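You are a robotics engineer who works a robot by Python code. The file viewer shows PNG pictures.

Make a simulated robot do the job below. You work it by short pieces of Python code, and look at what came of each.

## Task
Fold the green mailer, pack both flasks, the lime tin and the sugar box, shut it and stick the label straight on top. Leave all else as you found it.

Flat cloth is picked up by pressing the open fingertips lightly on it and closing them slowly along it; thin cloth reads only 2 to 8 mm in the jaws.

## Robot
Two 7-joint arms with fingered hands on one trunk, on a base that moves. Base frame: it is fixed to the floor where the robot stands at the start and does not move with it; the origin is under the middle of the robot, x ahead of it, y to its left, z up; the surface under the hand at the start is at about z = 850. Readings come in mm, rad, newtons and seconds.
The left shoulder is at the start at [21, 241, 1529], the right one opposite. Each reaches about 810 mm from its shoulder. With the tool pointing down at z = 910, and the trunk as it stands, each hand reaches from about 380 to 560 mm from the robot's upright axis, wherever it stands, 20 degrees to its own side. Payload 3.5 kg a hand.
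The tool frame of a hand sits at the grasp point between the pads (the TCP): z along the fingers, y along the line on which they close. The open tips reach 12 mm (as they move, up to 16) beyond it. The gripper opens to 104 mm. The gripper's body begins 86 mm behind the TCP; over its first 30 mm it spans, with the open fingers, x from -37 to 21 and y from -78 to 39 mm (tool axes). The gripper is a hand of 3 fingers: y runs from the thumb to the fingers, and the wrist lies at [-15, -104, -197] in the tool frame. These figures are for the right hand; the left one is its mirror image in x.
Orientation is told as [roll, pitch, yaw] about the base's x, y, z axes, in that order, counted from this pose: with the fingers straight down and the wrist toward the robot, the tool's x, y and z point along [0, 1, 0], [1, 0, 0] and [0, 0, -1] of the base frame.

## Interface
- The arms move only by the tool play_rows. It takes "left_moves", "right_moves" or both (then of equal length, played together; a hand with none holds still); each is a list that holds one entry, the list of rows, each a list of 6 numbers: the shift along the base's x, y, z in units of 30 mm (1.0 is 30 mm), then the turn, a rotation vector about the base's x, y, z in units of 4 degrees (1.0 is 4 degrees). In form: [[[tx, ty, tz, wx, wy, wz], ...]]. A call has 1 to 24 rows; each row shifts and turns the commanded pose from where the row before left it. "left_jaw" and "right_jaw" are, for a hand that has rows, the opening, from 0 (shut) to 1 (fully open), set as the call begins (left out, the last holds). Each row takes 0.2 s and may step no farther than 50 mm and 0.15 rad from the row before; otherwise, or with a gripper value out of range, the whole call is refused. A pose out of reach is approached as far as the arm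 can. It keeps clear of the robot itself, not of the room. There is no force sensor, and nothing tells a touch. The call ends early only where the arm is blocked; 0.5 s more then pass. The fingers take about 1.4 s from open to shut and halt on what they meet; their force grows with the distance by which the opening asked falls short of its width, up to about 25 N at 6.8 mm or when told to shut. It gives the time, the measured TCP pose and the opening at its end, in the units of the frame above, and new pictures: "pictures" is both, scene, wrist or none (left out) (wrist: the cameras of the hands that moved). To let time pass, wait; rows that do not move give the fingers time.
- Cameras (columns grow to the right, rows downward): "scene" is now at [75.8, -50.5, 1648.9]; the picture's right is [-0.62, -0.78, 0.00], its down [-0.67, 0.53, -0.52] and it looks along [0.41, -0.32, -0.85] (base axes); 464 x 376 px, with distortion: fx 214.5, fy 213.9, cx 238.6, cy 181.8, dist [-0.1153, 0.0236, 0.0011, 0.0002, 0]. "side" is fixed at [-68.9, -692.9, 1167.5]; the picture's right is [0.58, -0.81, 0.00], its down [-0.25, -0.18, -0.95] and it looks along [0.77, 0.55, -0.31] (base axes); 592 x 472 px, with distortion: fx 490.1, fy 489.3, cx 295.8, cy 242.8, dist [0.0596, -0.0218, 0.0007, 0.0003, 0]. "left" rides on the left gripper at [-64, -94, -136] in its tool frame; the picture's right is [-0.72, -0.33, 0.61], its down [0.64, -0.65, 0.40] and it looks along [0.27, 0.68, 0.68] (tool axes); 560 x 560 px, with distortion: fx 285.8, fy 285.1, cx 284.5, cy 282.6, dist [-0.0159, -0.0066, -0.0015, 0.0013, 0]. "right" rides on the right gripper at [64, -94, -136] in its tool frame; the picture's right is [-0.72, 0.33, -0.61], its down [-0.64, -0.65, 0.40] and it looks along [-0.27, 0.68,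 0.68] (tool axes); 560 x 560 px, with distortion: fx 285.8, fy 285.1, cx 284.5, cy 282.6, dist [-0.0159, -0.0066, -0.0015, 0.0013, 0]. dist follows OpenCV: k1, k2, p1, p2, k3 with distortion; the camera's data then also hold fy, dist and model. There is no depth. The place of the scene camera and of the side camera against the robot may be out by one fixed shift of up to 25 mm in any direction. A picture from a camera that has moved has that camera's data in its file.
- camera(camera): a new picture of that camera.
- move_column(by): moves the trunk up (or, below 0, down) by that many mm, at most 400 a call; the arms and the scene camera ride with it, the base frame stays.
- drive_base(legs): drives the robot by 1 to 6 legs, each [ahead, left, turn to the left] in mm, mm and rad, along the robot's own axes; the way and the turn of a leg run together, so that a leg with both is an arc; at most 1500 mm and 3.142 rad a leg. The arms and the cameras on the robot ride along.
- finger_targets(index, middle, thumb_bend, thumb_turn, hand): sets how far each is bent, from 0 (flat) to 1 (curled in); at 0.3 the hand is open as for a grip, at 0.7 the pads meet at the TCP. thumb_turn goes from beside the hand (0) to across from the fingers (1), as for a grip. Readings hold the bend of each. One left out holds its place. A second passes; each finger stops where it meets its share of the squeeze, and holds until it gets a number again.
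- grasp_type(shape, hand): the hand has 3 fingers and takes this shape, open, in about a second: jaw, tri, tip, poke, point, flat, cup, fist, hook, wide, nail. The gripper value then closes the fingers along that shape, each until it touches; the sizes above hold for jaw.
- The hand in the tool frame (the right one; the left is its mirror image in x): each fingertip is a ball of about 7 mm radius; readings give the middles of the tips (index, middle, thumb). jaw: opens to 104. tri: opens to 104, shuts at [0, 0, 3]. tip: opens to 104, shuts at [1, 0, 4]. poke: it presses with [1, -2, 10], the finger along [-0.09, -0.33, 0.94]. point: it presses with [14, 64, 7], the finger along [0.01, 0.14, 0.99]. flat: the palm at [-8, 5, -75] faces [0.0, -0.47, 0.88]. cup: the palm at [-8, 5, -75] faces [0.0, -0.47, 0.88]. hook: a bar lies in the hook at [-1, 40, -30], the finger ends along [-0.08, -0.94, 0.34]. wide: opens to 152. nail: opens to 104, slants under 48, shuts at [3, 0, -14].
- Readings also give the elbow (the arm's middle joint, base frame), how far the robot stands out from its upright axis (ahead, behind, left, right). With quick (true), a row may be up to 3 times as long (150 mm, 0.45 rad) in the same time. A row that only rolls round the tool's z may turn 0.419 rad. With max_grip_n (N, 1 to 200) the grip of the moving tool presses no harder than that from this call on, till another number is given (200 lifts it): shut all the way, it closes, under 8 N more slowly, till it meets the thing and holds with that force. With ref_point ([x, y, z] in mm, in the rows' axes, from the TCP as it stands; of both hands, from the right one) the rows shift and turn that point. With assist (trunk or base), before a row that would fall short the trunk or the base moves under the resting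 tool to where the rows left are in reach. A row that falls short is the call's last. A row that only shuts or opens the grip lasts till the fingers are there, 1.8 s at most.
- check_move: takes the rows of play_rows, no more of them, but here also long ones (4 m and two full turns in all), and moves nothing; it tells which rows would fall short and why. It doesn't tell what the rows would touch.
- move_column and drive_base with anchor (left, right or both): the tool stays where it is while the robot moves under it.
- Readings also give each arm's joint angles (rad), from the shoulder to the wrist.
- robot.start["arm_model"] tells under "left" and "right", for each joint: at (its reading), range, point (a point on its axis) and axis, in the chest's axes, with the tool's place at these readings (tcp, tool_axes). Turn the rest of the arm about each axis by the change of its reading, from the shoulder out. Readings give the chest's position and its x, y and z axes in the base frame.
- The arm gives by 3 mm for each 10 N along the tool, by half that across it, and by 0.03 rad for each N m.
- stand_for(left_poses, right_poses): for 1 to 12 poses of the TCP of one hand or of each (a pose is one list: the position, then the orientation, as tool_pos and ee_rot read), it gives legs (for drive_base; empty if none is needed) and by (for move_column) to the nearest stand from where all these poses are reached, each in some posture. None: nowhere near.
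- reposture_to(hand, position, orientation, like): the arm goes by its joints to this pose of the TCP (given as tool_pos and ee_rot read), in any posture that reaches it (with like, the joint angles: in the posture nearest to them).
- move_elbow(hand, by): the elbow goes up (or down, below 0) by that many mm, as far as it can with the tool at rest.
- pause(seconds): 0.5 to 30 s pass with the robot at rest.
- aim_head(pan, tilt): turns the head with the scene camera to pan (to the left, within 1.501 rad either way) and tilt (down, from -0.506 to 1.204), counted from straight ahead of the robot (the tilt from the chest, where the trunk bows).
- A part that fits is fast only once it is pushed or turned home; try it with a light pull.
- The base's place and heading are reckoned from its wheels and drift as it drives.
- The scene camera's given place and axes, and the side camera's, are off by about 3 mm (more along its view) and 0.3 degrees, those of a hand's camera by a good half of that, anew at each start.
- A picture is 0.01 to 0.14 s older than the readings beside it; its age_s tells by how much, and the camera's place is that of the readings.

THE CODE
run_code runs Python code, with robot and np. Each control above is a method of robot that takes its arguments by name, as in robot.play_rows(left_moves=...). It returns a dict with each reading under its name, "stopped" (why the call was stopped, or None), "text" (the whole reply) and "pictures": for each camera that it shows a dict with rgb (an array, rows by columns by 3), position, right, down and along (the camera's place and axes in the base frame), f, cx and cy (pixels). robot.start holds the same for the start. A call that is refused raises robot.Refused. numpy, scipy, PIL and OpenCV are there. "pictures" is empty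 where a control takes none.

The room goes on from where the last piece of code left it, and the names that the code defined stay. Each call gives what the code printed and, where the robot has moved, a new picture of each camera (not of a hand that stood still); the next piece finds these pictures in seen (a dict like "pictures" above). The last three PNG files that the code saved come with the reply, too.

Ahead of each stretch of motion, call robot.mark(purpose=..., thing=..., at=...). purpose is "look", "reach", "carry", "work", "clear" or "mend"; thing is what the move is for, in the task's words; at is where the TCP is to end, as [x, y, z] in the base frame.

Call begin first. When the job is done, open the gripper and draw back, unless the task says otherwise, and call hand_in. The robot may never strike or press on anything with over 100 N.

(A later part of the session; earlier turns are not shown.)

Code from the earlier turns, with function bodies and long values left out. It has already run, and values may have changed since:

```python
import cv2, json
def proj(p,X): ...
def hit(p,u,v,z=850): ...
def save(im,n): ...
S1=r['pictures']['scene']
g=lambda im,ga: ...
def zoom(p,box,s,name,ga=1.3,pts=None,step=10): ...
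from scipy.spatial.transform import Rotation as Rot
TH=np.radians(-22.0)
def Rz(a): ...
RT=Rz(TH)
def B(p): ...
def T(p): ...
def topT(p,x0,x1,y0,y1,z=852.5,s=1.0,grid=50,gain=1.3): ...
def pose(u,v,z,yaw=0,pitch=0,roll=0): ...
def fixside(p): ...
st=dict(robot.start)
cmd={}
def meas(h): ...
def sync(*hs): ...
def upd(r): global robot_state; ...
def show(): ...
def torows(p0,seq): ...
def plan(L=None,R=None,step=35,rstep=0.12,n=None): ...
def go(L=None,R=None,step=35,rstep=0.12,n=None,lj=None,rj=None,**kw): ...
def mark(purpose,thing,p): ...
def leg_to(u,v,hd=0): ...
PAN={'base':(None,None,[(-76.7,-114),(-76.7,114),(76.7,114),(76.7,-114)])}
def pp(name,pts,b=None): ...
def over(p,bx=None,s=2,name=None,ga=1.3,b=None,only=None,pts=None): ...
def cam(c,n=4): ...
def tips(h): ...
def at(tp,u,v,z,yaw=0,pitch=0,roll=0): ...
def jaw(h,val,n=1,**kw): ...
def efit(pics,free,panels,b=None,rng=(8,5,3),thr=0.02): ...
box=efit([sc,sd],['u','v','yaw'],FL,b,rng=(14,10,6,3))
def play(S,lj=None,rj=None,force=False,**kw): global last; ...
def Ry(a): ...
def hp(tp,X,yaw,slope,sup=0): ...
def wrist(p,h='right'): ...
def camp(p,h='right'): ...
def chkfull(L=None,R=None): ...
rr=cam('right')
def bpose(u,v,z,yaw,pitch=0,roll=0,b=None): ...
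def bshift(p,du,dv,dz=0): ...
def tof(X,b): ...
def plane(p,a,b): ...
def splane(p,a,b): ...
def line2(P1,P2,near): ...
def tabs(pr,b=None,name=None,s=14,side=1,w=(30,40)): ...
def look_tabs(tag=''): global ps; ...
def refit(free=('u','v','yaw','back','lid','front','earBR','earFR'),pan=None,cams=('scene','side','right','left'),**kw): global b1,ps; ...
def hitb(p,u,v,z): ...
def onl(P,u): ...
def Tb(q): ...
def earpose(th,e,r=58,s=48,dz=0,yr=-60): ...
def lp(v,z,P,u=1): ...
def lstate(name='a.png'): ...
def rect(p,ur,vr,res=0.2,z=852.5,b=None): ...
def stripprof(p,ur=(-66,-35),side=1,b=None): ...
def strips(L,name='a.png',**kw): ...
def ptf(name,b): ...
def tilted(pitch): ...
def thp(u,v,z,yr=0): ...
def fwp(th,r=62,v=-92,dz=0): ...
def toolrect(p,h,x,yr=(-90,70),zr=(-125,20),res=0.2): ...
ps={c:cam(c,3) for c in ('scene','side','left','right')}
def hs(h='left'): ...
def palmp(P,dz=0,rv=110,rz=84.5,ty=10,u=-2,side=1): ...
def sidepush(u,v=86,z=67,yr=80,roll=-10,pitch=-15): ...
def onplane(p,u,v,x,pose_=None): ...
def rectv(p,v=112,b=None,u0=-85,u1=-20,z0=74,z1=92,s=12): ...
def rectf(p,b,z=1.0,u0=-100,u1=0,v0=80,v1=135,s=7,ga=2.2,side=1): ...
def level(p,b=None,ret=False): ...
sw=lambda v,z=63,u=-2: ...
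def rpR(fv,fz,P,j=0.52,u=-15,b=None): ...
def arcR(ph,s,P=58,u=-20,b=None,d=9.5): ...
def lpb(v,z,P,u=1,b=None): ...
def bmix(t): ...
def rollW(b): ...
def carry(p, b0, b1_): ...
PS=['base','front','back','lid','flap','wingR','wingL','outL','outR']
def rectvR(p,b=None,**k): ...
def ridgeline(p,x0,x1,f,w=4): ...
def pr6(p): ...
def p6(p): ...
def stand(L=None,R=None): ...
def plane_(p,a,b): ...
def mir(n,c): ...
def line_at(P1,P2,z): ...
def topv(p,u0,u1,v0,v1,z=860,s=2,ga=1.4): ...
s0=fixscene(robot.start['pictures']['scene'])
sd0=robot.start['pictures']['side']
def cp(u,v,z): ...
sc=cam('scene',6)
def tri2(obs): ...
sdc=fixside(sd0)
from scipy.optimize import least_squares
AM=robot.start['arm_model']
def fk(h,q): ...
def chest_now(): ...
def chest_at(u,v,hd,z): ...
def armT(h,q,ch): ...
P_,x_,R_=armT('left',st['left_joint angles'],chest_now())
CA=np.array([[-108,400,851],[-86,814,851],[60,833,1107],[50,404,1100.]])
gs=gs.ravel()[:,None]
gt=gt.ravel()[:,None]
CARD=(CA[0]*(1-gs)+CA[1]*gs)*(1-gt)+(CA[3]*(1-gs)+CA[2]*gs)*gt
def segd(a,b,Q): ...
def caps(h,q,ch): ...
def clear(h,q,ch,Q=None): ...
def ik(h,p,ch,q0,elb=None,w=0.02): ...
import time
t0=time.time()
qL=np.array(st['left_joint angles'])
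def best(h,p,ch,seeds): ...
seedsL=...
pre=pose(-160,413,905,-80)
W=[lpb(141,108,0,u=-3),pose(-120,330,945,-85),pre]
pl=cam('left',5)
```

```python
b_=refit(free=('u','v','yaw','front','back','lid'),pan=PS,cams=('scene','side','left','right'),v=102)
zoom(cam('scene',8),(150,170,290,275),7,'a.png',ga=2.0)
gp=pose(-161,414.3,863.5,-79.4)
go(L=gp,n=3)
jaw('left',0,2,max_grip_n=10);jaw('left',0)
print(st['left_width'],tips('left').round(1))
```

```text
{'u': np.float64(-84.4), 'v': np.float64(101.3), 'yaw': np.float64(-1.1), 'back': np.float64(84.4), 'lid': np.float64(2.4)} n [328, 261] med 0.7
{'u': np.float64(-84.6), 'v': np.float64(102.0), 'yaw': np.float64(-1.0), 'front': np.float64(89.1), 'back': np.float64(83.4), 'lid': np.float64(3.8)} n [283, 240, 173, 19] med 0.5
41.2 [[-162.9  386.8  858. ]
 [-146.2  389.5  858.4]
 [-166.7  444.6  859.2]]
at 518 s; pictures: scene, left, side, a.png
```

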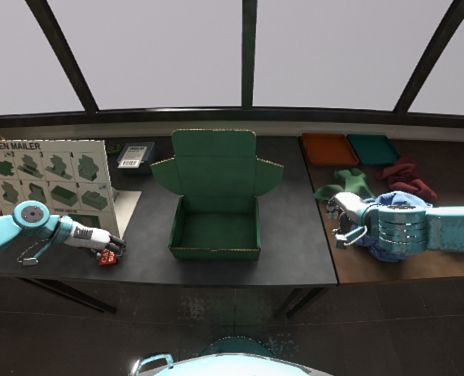

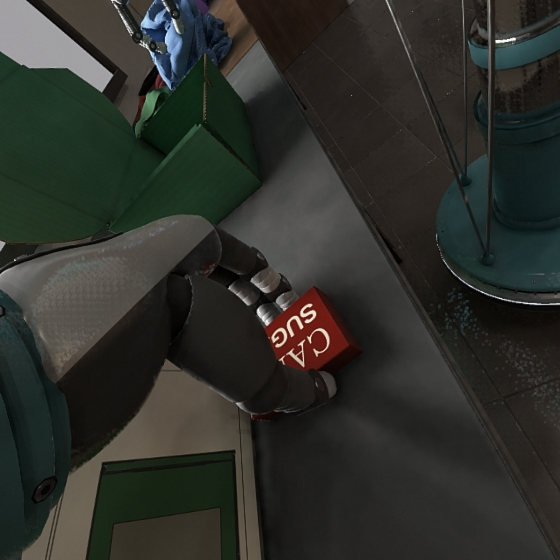

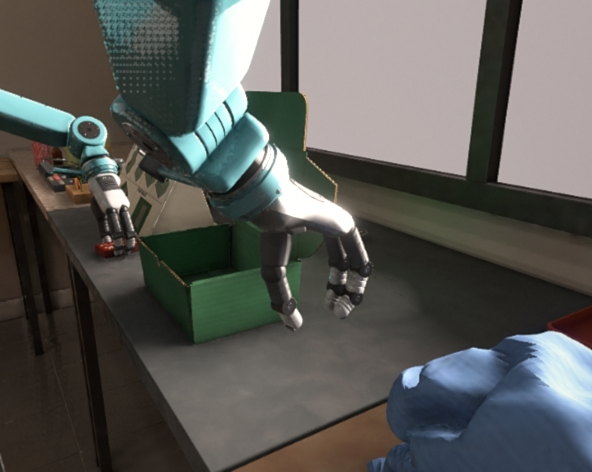

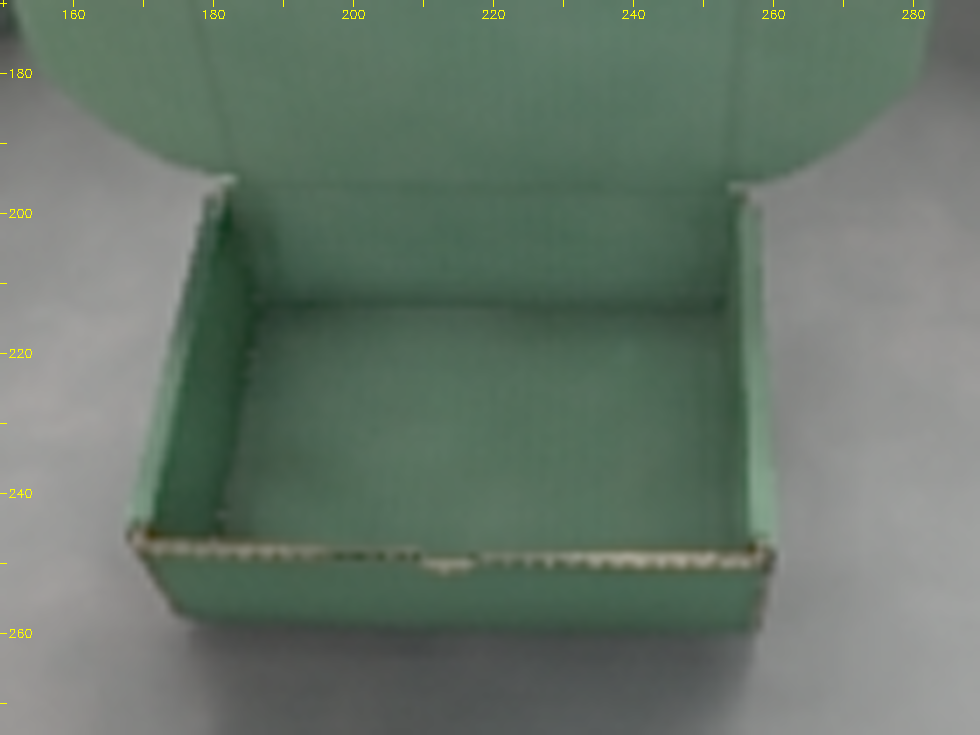

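```python
def bq(u,v,z,yr): return bpose(u,v,z,yr)
tgt=bq(16,43,866.3,-86)
W=[pose(-164,412,885,-79.4),pose(-150,350,950,-81),pose(-105,235,972,-84),bq(12,50,965,-86),bq(16,43,915,-86),bq(16,43,880,-86)]
S=plan(L=W,step=30);S['left']+=plan(L=[W[-1]],n=1)['left'][:0]+[bq(16,43,871,-86),tgt]
print(len(S['left']),chkfull(L=S['left']))
mark('carry','sugar box',tgt)
play(S)
hs()
pl=cam('left',4)
```

```text
16 every row is in reach
left TCP box [16.8 42.7 14.9] err [ 0.8 -0.3  0.1] ang 0.3 bend [0.56, 0.56, 0.53, 1.0] w 40.9
   tips box [[12.1, 17.1, 10.6], [29.1, 17.9, 10.9], [14.9, 74.9, 12.2]] tool [[-6.4, 25.2, 4.2], [10.6, 25.6, 3.9], [0.4, -32.3, 2.8]]
at 522 s; pictures: scene, left, side
```

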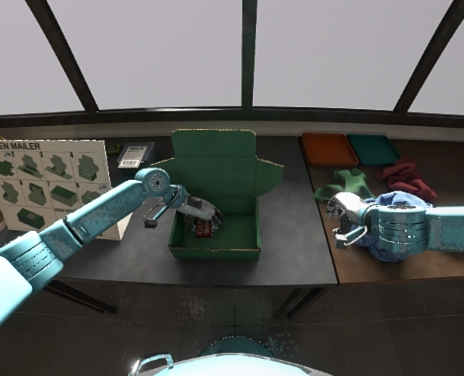

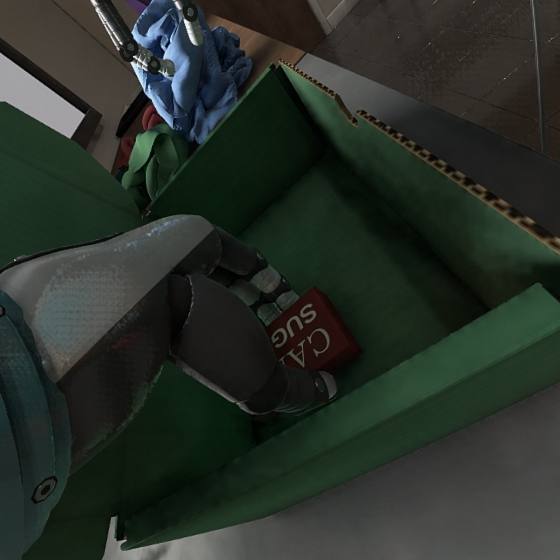

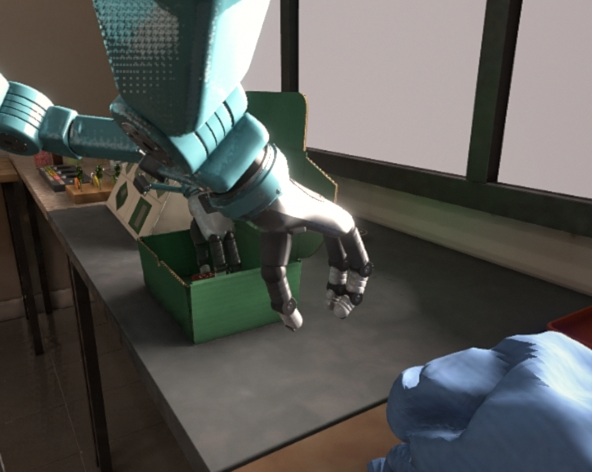

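```python
go(L=bq(16,43,864.8,-86),n=1)
hovL=pose(-125,175,1000,-25)
mark('clear','sugar box',hovL)
jaw('left',0.58,2)
go(L=[bq(14,43,915,-86),bq(5,48,965,-80),hovL],step=28,rstep=0.13)
leg=leg_to(-395,500,-58);print(leg)
def ride(X,t):
    s=st['robot x, y, heading'];a,l,c=np.array(leg)*t
    V=np.eye(2) if abs(c)<1e-4 else np.array([[np.sin(c),-(1-np.cos(c))],[1-np.cos(c),np.sin(c)]])/c
    o=np.array([s[0],s[1],0]);d=Rz(s[2])@np.array([*(V@[a,l]),0])
    return T(o+d+Rz(c)@(B(X)-o))
a0=T([*st['robot x, y, heading'][:2],0])
for t in(0,.25,.5,.75,1):
    print(t,'axis',ride(a0,t)[:2].round(),'rod',ride(a0+[195,25,0],t)[:2].round(),'L',ride(T(hovL[0]),t).round(),'Lw',ride(wrist(hovL,'left'),t).round(),'Lelb',ride(T(st['left_elbow']),t).round(),'R',ride(T(cmd['right'][0]),t).round(),'Relb',ride(T(st['right_elbow']),t).round())
```

```text
[-95.86379583066345, 478.58412436894884, -1.0132634015954638]
0 axis [-537.   55.] rod [-342.   80.] L [-125.  175. 1000.] Lw [-213.  233. 1197.] Lelb [-331.  473. 1116.] R [-115. -200.  965.] Relb [-332. -445. 1274.]
0.25 axis [-545.  176.] rod [-350.  151.] L [-117.  189. 1000.] Lw [-187.  267. 1197.] Lelb [-241.  529. 1116.] R [-201. -176.  965.] Relb [-472. -359. 1274.]
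0.5 axis [-524.  296.] rod [-341.  223.] L [-105.  201. 1000.] Lw [-154.  294. 1197.] Lelb [-141.  561. 1116.] R [-278. -132.  965.] Relb [-587. -240. 1274.]
0.75 axis [-472.  406.] rod [-314.  290.] L [ -91.  210. 1000.] Lw [-115.  312. 1197.] Lelb [ -35.  567. 1116.] R [-342.  -69.  965.] Relb [-668.  -97. 1274.]
1 axis [-395.  500.] rod [-271.  348.] L [ -75.  214. 1000.] Lw [ -73.  319. 1197.] Lelb [  69.  547. 1116.] R [-388.    7.  965.] Relb [-710.   62. 1274.]
at 527 s; pictures: scene, left, side
```

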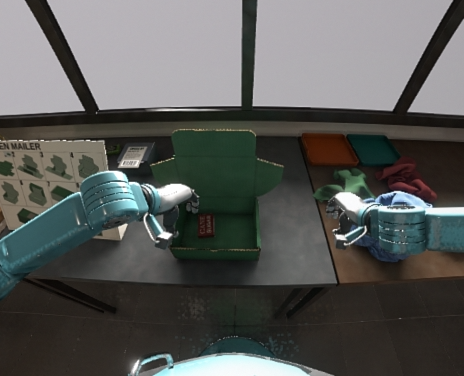

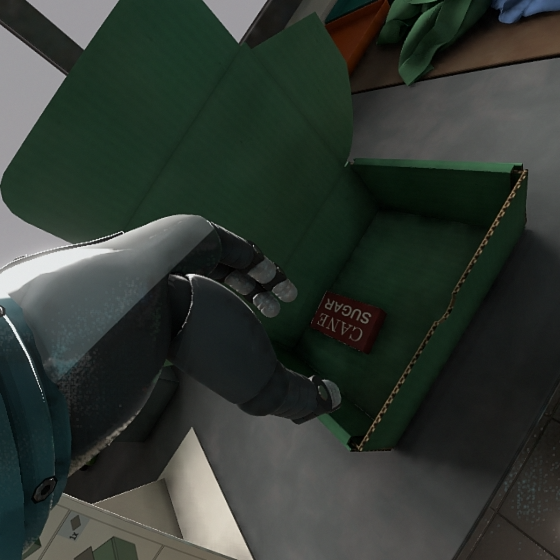

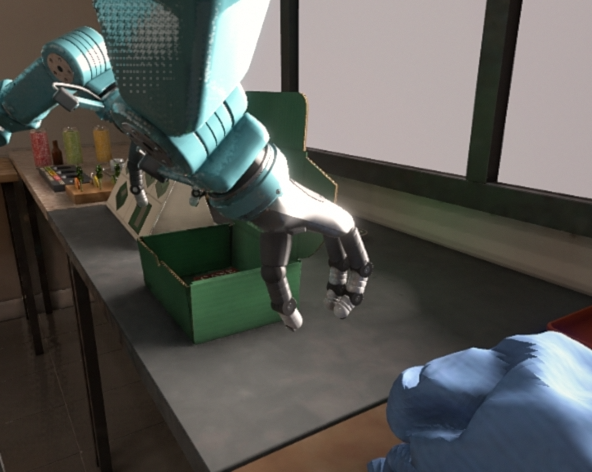

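```python
print(robot.check_move(left_moves=[torows(cmd['left'],[pose(-100,175,1010,-30)])])['text'])
print(st['left_joint angles'],st['right_joint angles'])
def ikq3(h,p,ch,q0,q3):
    X=ch[1].T@(T(p[0])-ch[0]);Rd=ch[1].T@RT.T@p[1];lo,hi=np.array(AM[h]['range']).T
    def f(q):
        P,x,Rt=fk(h,q);return np.array([*(x-X),*(200*Rot.from_matrix(Rt@Rd.T).as_rotvec()),20*(q[2]-q3)])
    s=least_squares(f,np.clip(q0,lo+0.06,hi-0.06),bounds=(lo+0.03,hi-0.03),max_nfev=40)
    return s.x,np.linalg.norm(s.fun[:6])
for st_ in[(-392,440,-58,1380)]:
    ch=chest_at(*st_);print(st_)
    for nm,p,sd_ in[('amb-180',pose(190,730,863,-180),[1.14,1.23,-2.52,0.83,-0.35,1.25,-0.05]),('amb-205',pose(190,730,863,-205),[1.28,1.26,-2.52,1.03,-0.77,1.16,-0.12]),('amb-205 hi',pose(190,730,1000,-205),[1.28,1.26,-2.52,1.03,-0.77,1.16,-0.12]),('gr15',pose(285,618,863,15),[1.44,1.35,-2.52,1.57,0.4,-0.75,2.45]),('tin',pose(288,230,863,-25),[1.34,0.48,-2.52,0.67,1.81,-0.13,0.69]),('box',pose(-83,60,866,-90),[1.43,-0.06,-2.52,1.01,0.77,-0.23,1.5]),('hov',pose(-83,150,1000,-85),[1.43,-0.06,-2.52,1.01,0.77,-0.23,1.5]),('over',pose(60,330,1140,-50),[1.43,0.5,-2.52,1.51,0.77,-0.23,1.5])]:
        q=np.array(sd_);row=[]
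        for q3 in(-2.5,-2.1,-1.7,-1.3,-0.9,-0.5):
            q,e=ikq3('left',p,ch,q,q3);row.append((round(q[2],1),clear('left',q,ch)[0],int(armT('left',q,ch)[0][3][2])) if e<4 else None)
        print(' ',nm,[tuple(map(float,x)) if x else None for x in row])
```

```text
every row is in reach
left fingertips at the last pose, as now bent (base frame): [[461.0, -168.0, 1006.0], [475.0, -157.0, 1006.0], [420.0, -105.0, 1007.0]]
[0.724, 0.703, -0.929, 2.246, 0.569, -1.445, 0.731] [1.578, 1.108, -2.108, 2.271, 0.323, -1.068, 1.655]
(-392, 440, -58, 1380)
  amb-180 [None, None, None, None, None, None]
  amb-205 [(-2.5, 99.0, 1270.0), (-2.1, 95.0, 1269.0), (-1.7, 88.0, 1266.0), (-1.3, 79.0, 1260.0), (-0.9, 67.0, 1252.0), (-0.5, 51.0, 1239.0)]
  amb-205 hi [(-2.4, 86.0, 1301.0), (-2.4, 83.0, 1270.0), (-2.4, 82.0, 1270.0), (-2.4, 82.0, 1270.0), None, None]
  gr15 [(-2.5, 75.0, 1328.0), (-2.1, 72.0, 1323.0), (-1.7, 70.0, 1319.0), (-1.3, 68.0, 1314.0), (-0.9, 65.0, 1308.0), (-0.5, 59.0, 1297.0)]
  tin [(-2.5, 92.0, 1281.0), (-2.1, 80.0, 1262.0), (-1.7, 63.0, 1240.0), (-1.3, 41.0, 1216.0), (-0.9, 13.0, 1190.0), (-0.5, -19.0, 1164.0)]
  box [(-2.5, 142.0, 1292.0), (-2.1, 88.0, 1249.0), (-1.7, 38.0, 1204.0), (-1.3, 7.0, 1162.0), (-0.9, 17.0, 1124.0), (-0.5, 48.0, 1100.0)]
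  hov [(-2.5, 166.0, 1406.0), (-2.1, 129.0, 1333.0), (-1.7, 78.0, 1271.0), (-1.3, 35.0, 1213.0), (-0.9, -6.0, 1153.0), (-0.5, 33.0, 1096.0)]
  over [None, None, None, None, None, None]
at 527 s; pictures: scene, side
```

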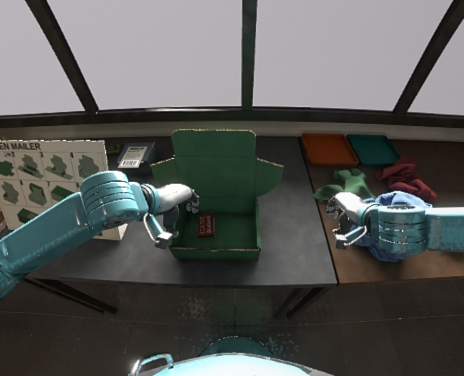

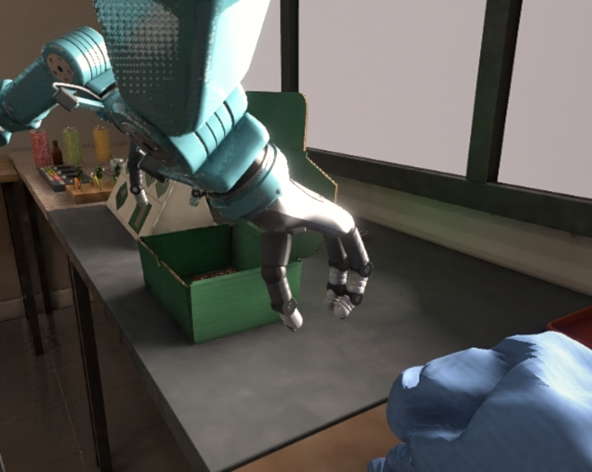

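```python
mark('reach','lime tin',pose(288,230,863,-40))
upd(robot.move_elbow(hand='left',by=190))
print(st['left_joint angles'],T(st['left_elbow']).round())
upd(robot.move_column(by=70));sync()
show()
leg=leg_to(-392,478,-58);a0=T([*st['robot x, y, heading'][:2],0])
for t in(0,.5,.75,1):
    print(t,'axis',ride(a0,t)[:2].round(),'rod',ride(a0+[195,25,0],t)[:2].round(),'L',ride(T(cmd['left'][0]),t).round(),'Lw',ride(wrist(cmd['left'],'left'),t).round(),'Lelb',ride(T(st['left_elbow']),t).round())
```

```text
[1.723, 0.768, -2.054, 2.25, 0.654, -0.986, 1.398] [-260.  487. 1305.]
left T [-124.7  174.1 1069.6] ypr [-24.8   0.2   0.3] err [0. 0. 0.] 0.0 w 61.5 jaw [0.47, 0.47, 0.46, 1.0] 
    tips [[-93.4, 153.4, 1066.1], [-86.2, 169.0, 1066.6], [-158.8, 190.1, 1067.2]] elbow [-307.  496. 1256.] q [1.051, 0.815, -1.325, 2.201, 0.656, -1.255, 0.948]
right T [-110.9 -202.1 1033.5] ypr [-0.2 -5.   0.1] err [0. 0. 0.] 0.0 w 32.8 jaw [0.58, 0.58, 0.57, 1.0] 
    tips [[-88.7, -195.9, 1031.6], [-87.5, -213.3, 1031.8], [-134.9, -202.3, 1028.5]] elbow [-391. -447. 1261.] q [0.773, 1.115, -1.192, 2.229, 0.372, -1.176, 1.251]
t 530.4 chest [-522.3   52.7 1370.2] out [482.0, 240.0, 508.0, 568.0]
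0 axis [-537.   55.] rod [-342.   80.] L [-125.  174. 1070.] Lw [-213.  230. 1267.] Lelb [-307.  496. 1256.]
0.5 axis [-519.  285.] rod [-337.  212.] L [-101.  190. 1070.] Lw [-151.  281. 1267.] Lelb [-104.  560. 1256.]
0.75 axis [-468.  390.] rod [-309.  273.] L [ -87.  192. 1070.] Lw [-112.  294. 1267.] Lelb [   3.  551. 1256.]
1 axis [-392.  478.] rod [-268.  326.] L [ -73.  192. 1070.] Lw [ -72.  296. 1267.] Lelb [ 104.  517. 1256.]
at 530 s; pictures: scene, right, left, side
```

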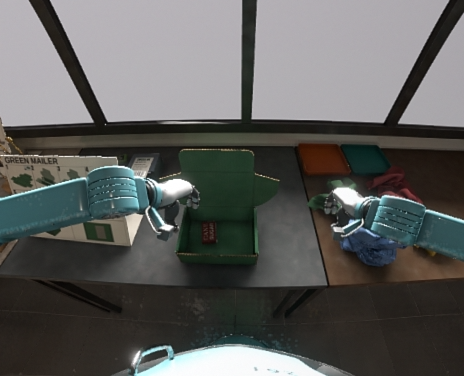

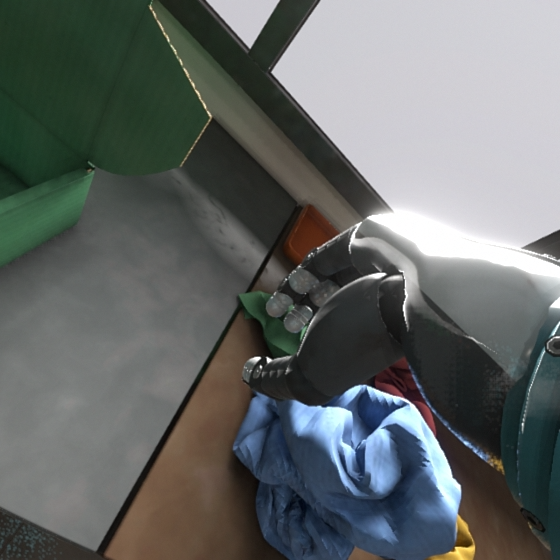

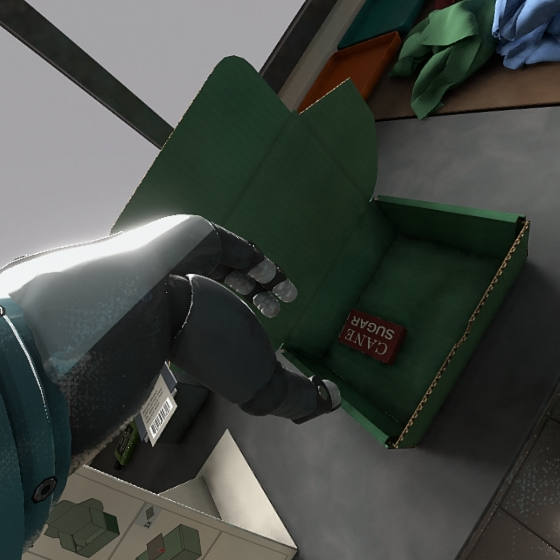

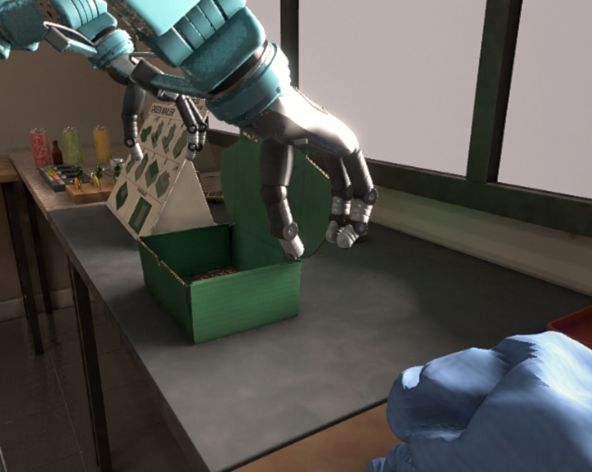

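```python
def panel_pts(keys,b=None,n=14):
    out=[]
    for k in keys:
        Q=pp(k,PAN[k][2],b);c=Q.mean(0)
        E=np.vstack([np.linspace(Q[i],Q[(i+1)%len(Q)],n) for i in range(len(Q))])
        out+= [E,(E+c)/2,c[None]]
    return np.vstack(out)
LID=panel_pts(['lid','flap','wingL','wingR']);OB=np.vstack([CARD,LID])
print(LID[LID[:,1].argmax()].round(),LID[LID[:,2].argmax()].round(),pp('wingL',PAN['wingL'][2]).round().tolist())
def clear2(h,q,ch,Q=OB,skip=('palm','mount','wrist','cam')):
    return min((round(segd(a,b,Q)-r),n) for n,a,b,r in caps(h,q,ch) if n not in skip)
q_=np.array(st['left_joint angles'])
t0=time.time()
PO=[('boxF',pose(-95,56,880,-90)),('boxT',pose(-120,145,866,-90)),('out',pose(-95,100,985,-90)),('cross',pose(10,300,1105,-90)),('tin',pose(288,230,863,-30)),('tinh',pose(250,250,1000,-40))]
for st_ in[(-392,300,-58,1450),(-392,350,-58,1450),(-392,350,-58,1480),(-420,300,-45,1420)]:
    ch=chest_at(*st_);print(st_)
    for nm,p in PO:
        q=q_.copy();row=[]
        for q3 in(-1.6,-1.2,-0.8):
            q,e=ikq3('left',p,ch,q,q3);row.append((float(round(q[2],1)),*clear2('left',q,ch),int(armT('left',q,ch)[0][3][2])) if e<4 else None)
        print('  ',nm,row)
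print(time.time()-t0)
```

```text
[   9.  277. 1050.] [  10.   18. 1157.] [[2.0, 206.0, 933.0], [3.0, 223.0, 937.0], [4.0, 241.0, 949.0], [5.0, 260.0, 970.0], [7.0, 277.0, 996.0], [9.0, 277.0, 1050.0], [9.0, 206.0, 1074.0]]
(-392, 300, -58, 1450)
   boxF [(-1.6, 9, 'fore', 1237), (-1.2, 25, 'fore', 1204), (-0.8, 40, 'fore', 1173)]
   boxT [(-1.6, 25, 'elbow', 1232), (-1.2, 23, 'elbow', 1210), (-0.8, 49, 'elbow', 1187)]
   out [(-1.6, 45, 'fore', 1289), (-1.2, 48, 'fore', 1252), (-0.8, 47, 'elbow', 1211)]
   cross [(-1.6, 162, 'fore', 1504), (-1.2, 162, 'fore', 1530), (-0.8, 162, 'fore', 1560)]
   tin [(-1.6, 81, 'elbow', 1282), (-1.2, 61, 'elbow', 1265), (-0.8, 38, 'elbow', 1245)]
   tinh [(-1.6, 137, 'fore', 1395), (-1.2, 136, 'fore', 1384), (-0.8, 134, 'fore', 1368)]
(-392, 350, -58, 1450)
   boxF [(-1.6, 15, 'fore', 1235), (-1.2, 29, 'fore', 1200), (-0.8, 42, 'fore', 1169)]
   boxT [(-1.6, 21, 'elbow', 1226), (-1.2, 23, 'elbow', 1198), (-0.8, 49, 'elbow', 1172)]
   out [(-1.6, 46, 'fore', 1284), (-1.2, 49, 'fore', 1239), (-0.8, 43, 'elbow', 1194)]
   cross [(-1.6, 162, 'fore', 1464), (-1.2, 162, 'fore', 1479), (-0.8, 162, 'fore', 1501)]
   tin [(-1.6, 70, 'elbow', 1270), (-1.2, 51, 'elbow', 1254), (-0.8, 29, 'elbow', 1237)]
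   tinh [(-1.6, 136, 'fore', 1378), (-1.2, 134, 'fore', 1359), (-0.8, 129, 'fore', 1335)]
(-392, 350, -58, 1480)
   boxF [(-1.6, 20, 'fore', 1253), (-1.2, 33, 'fore', 1222), (-0.8, 45, 'fore', 1197)]
   boxT [(-1.6, 38, 'elbow', 1244), (-1.2, 39, 'elbow', 1218), (-0.8, 65, 'elbow', 1196)]
   out [(-1.6, 48, 'fore', 1300), (-1.2, 51, 'fore', 1259), (-0.8, 55, 'fore', 1217)]
   cross [(-1.6, 162, 'fore', 1477), (-1.2, 162, 'fore', 1484), (-0.8, 162, 'fore', 1493)]
   tin [None, None, None]
   tinh [(-1.6, 136, 'fore', 1390), (-1.2, 134, 'fore', 1369), (-0.8, 129, 'fore', 1342)]
(-420, 300, -45, 1420)
   boxF [(-1.6, 28, 'fore', 1214), (-1.2, 39, 'fore', 1174), (-0.8, 47, 'fore', 1140)]
   boxT [(-1.6, 29, 'elbow', 1209), (-1.2, 43, 'elbow', 1176), (-0.8, 71, 'elbow', 1145)]
   out [(-1.6, 51, 'fore', 1266), (-1.2, 52, 'elbow', 1215), (-0.8, 56, 'fore', 1164)]
   cross [(-1.6, 162, 'fore', 1415), (-1.2, 162, 'fore', 1423), (-0.8, 162, 'fore', 1435)]
   tin [(-1.6, 33, 'elbow', 1235), (-1.2, 23, 'elbow', 1232), (-0.8, 15, 'elbow', 1228)]
   tinh [(-1.6, 127, 'fore', 1340), (-1.2, 113, 'elbow', 1311), (-0.8, 84, 'elbow', 1276)]
4.828262805938721
at 530 s; pictures: none, as the robot has not moved
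```

```python
upd(robot.move_column(by=75));sync()
print(T(st['left_elbow']).round(),T(st['left_tool_pos']).round())
leg=leg_to(-392,340,-58);a0=T([*st['robot x, y, heading'][:2],0])
ok=True
for t in(0,.25,.5,.75,1):
    print(t,'axis',ride(a0,t)[:2].round(),'rod',ride(a0+[195,25,0],t)[:2].round(),'L',ride(T(cmd['left'][0]),t).round(),'Lw',ride(wrist(cmd['left'],'left'),t).round(),'Lelb',ride(T(st['left_elbow']),t).round(),'R',ride(T(cmd['right'][0]),t).round())
```

```text
[-340.  467. 1268.] [-125.  174. 1144.]
0 axis [-537.   55.] rod [-342.   80.] L [-125.  174. 1144.] Lw [-213.  231. 1341.] Lelb [-340.  467. 1268.] R [-112. -202. 1108.]
0.25 axis [-529.  138.] rod [-334.  113.] L [-101.  150. 1144.] Lw [-172.  227. 1341.] Lelb [-235.  488. 1268.] R [-182. -217. 1108.]
0.5 axis [-501.  216.] rod [-319.  143.] L [ -83.  121. 1144.] Lw [-133.  213. 1341.] Lelb [-129.  481. 1268.] R [-255. -214. 1108.]
0.75 axis [-455.  285.] rod [-296.  169.] L [ -74.   88. 1144.] Lw [ -99.  190. 1341.] Lelb [ -27.  448. 1268.] R [-324. -194. 1108.]
1 axis [-392.  340.] rod [-268.  188.] L [ -72.   54. 1144.] Lw [ -71.  158. 1341.] Lelb [  62.  391. 1268.] R [-385. -156. 1108.]
at 532 s; pictures: scene, right, left, side
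```

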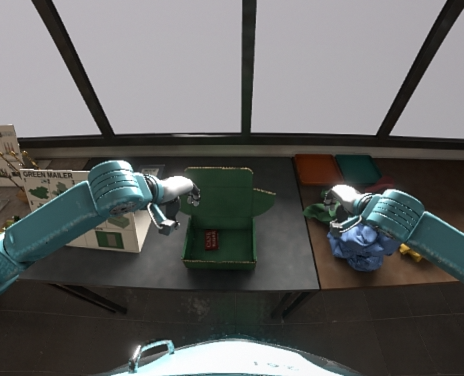

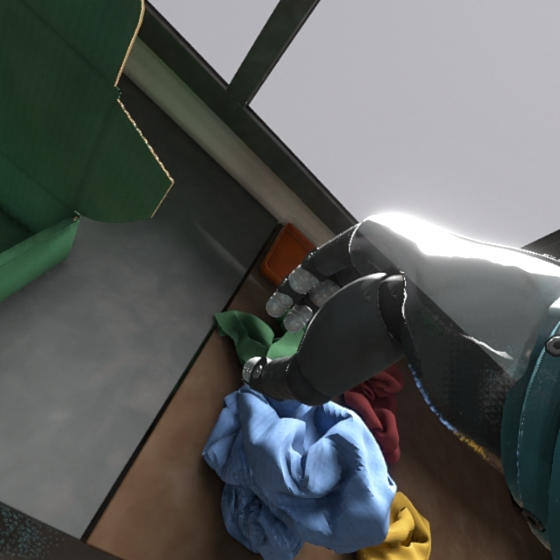

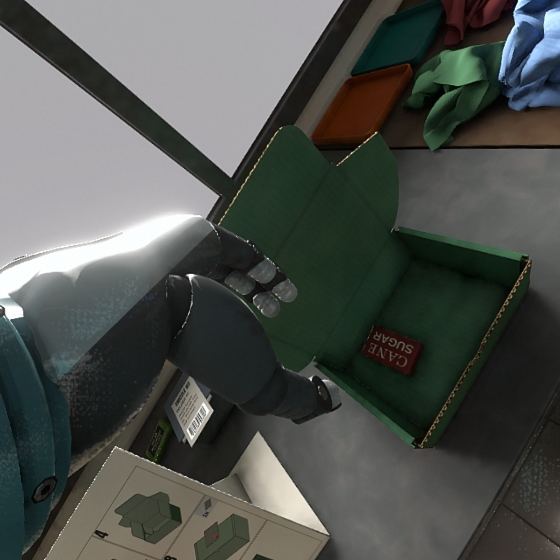

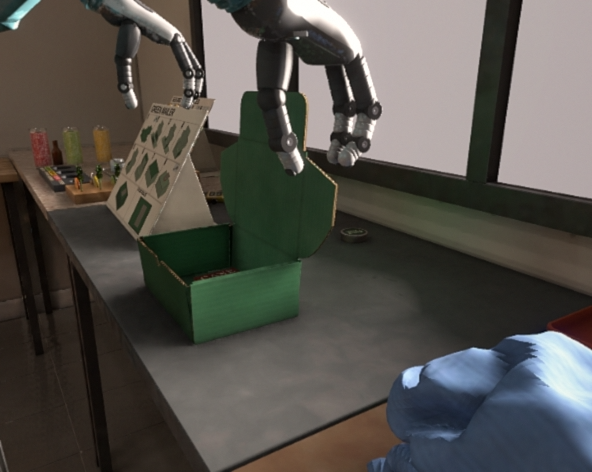

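```python
r=upd(robot.drive_base(legs=[leg]));sync()
s=st['robot x, y, heading'];print(T([s[0],s[1],0]).round(1),np.degrees(s[2]-TH))
r=upd(robot.aim_head(pan=1.0,tilt=0.85))
show()
old=dict(box)
b_=refit(free=('u','v','yaw'),pan=PS,cams=('scene','left','right'))
b2_=efit([cam('side',3)],['u','v','yaw'],PS,old,rng=(5,4,3))
print(old['u'],old['v'],old['yaw'])
save(cv2.resize(g(ps['scene']['rgb'],1.4),None,fx=2.4,fy=2.4,interpolation=cv2.INTER_CUBIC),'a.png')
```

```text
[-395.6  331.6    0. ] -58.443274436367574
left T [ -78.3   41.2 1144.6] ypr [-83.7   0.1   0.2] err [-2.3  1.  -0.9] 0.1 w 61.5 jaw [0.47, 0.47, 0.46, 1.0] 
    tips [[-79.8, 3.7, 1141.1], [-62.8, 5.6, 1141.6], [-82.3, 78.7, 1142.1]] elbow [  65.  378. 1269.] q [0.721, 0.696, -0.948, 2.175, 0.6, -1.405, 0.707]
right T [-391.8 -165.8 1109.5] ypr [-59.   -5.2   0. ] err [-1.  -0.3 -1.6] 0.1 w 32.8 jaw [0.58, 0.58, 0.57, 1.0] 
    tips [[-375.1, -181.7, 1107.6], [-389.3, -191.7, 1107.9], [-404.4, -145.4, 1104.4]] elbow [-742.  -14. 1275.] q [0.374, 0.953, -0.703, 2.204, 0.361, -1.269, 0.974]
t 536.4 chest [-390.5  325.6 1444.8] out [482.0, 240.0, 490.0, 551.0]
{'u': np.float64(-88.2), 'v': np.float64(107.5), 'yaw': np.float64(-2.3)} n [288] med 0.66
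{'u': np.float64(-89.0), 'v': np.float64(106.3), 'yaw': np.float64(-0.8)} n [244, 112, 0] med 0.47
{'u': np.float64(-84.9), 'v': np.float64(100.3), 'yaw': np.float64(-1.2)} n [304] med 0.49
-84.59152543015904 102.01767145648051 -1.03093269449636
at 536 s; pictures: scene, right, left, side, a.png
```

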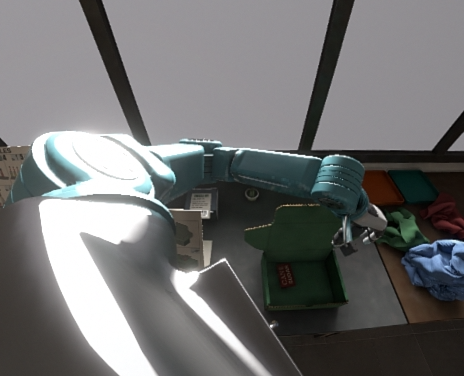

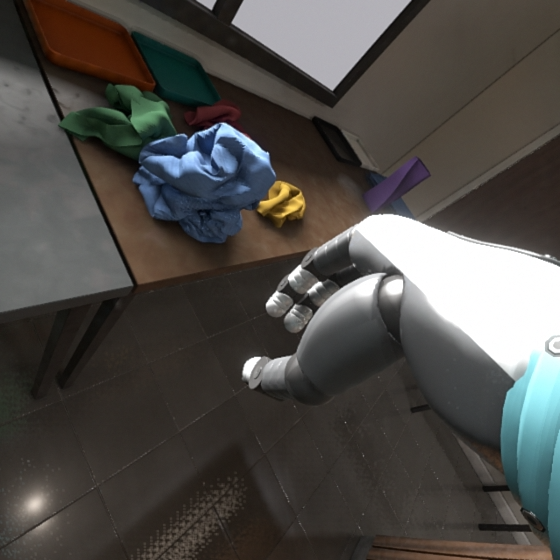

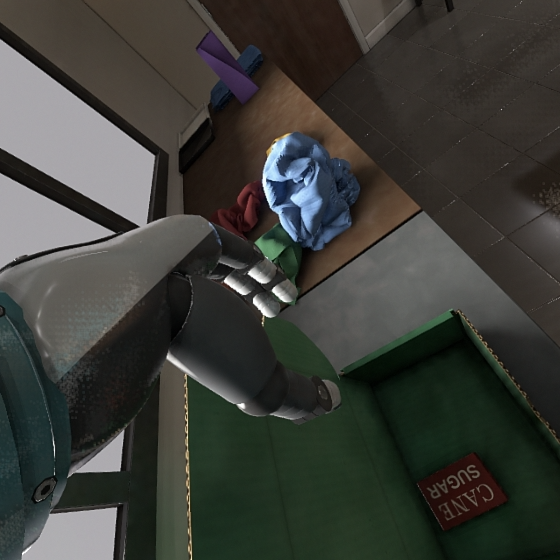

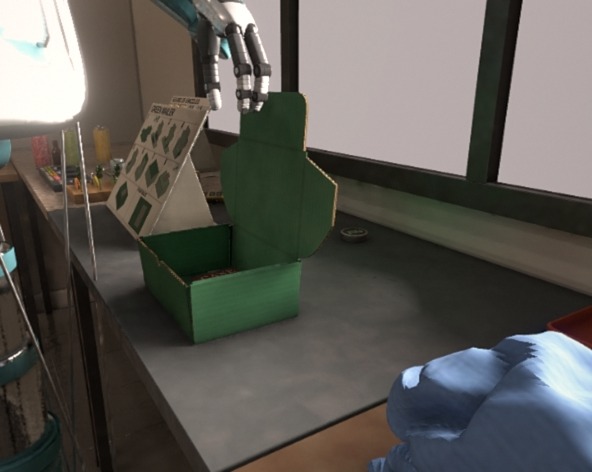

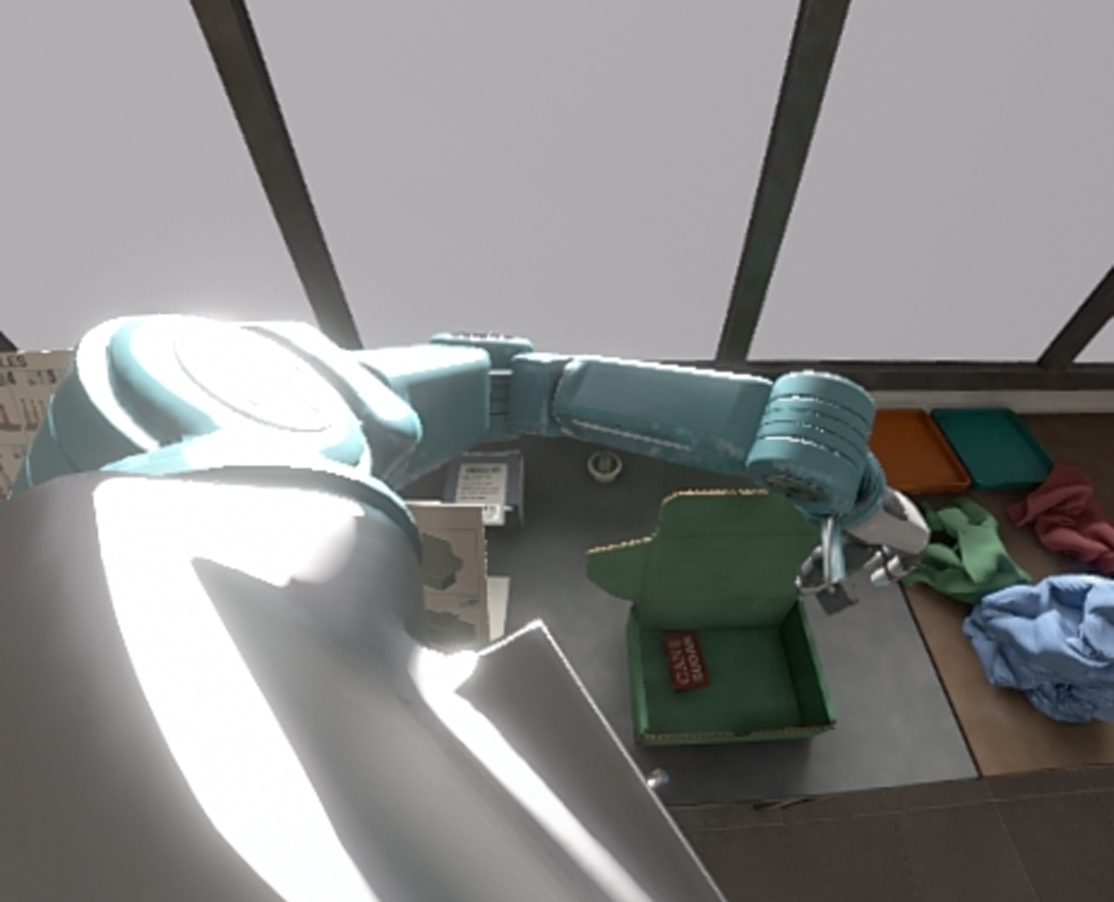

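```python
import inspect
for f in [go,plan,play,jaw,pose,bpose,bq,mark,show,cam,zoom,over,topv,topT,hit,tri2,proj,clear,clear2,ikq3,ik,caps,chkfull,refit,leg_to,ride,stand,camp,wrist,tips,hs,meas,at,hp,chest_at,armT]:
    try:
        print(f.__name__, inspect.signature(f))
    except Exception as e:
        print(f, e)
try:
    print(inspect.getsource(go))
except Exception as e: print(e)
show()
S=cam('scene','a.png'); D=cam('side','b.png'); Lc=cam('left','c.png')
```

```text
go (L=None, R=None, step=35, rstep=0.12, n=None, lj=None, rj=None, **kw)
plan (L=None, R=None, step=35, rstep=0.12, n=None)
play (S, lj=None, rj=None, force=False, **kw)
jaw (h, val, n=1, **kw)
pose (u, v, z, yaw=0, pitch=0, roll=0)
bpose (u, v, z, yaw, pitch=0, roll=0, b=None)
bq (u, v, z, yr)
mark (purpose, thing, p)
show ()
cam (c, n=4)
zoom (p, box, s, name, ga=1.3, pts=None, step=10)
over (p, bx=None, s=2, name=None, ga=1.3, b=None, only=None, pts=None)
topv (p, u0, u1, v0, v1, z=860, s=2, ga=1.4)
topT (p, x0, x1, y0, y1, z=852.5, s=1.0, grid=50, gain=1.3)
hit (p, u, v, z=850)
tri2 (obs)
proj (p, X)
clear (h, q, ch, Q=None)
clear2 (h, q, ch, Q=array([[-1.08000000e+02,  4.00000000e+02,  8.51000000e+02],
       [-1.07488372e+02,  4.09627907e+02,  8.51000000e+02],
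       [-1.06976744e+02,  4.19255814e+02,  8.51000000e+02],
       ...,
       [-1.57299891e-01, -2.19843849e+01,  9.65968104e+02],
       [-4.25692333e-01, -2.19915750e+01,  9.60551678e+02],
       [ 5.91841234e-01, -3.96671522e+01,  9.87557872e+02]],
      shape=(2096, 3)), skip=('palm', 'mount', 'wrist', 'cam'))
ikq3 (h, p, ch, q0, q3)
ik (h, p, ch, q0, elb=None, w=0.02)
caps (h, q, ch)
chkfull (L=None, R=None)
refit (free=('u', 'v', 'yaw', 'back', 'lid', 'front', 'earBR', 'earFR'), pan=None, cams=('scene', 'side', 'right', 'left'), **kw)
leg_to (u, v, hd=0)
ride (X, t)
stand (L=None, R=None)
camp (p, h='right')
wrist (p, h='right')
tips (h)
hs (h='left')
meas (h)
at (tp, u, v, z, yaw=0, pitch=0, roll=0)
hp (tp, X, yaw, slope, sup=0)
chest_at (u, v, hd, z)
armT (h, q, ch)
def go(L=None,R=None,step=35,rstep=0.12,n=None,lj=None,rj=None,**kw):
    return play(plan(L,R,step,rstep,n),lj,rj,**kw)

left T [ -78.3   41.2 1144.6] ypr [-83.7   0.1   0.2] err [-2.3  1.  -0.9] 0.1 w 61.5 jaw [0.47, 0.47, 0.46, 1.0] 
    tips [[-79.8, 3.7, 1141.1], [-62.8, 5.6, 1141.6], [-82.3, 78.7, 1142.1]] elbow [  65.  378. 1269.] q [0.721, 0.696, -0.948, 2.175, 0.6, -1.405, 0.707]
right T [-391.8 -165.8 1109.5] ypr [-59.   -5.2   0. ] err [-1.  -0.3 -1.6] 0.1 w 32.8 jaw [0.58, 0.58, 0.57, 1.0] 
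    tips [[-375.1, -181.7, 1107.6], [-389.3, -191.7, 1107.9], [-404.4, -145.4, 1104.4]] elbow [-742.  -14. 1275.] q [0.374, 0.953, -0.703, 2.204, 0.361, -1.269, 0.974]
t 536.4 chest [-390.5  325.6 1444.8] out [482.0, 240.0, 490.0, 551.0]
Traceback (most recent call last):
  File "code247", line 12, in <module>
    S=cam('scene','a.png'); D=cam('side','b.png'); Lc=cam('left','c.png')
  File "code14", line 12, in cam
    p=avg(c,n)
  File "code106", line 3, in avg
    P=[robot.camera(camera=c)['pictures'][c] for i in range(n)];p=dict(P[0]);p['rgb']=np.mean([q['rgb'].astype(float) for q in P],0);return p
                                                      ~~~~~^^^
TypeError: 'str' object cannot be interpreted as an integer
at 536 s; pictures: none, as the robot has not moved
```

```python
S=cam('scene'); D=cam('side'); Lc=cam('left')
zoom(S,(0,0,464,376),2,'a.png'); zoom(D,(0,0,592,472),2,'b.png'); zoom(Lc,(0,0,560,560),1.6,'c.png')
```

```text
at 536 s; pictures: a.png, b.png, c.png
```

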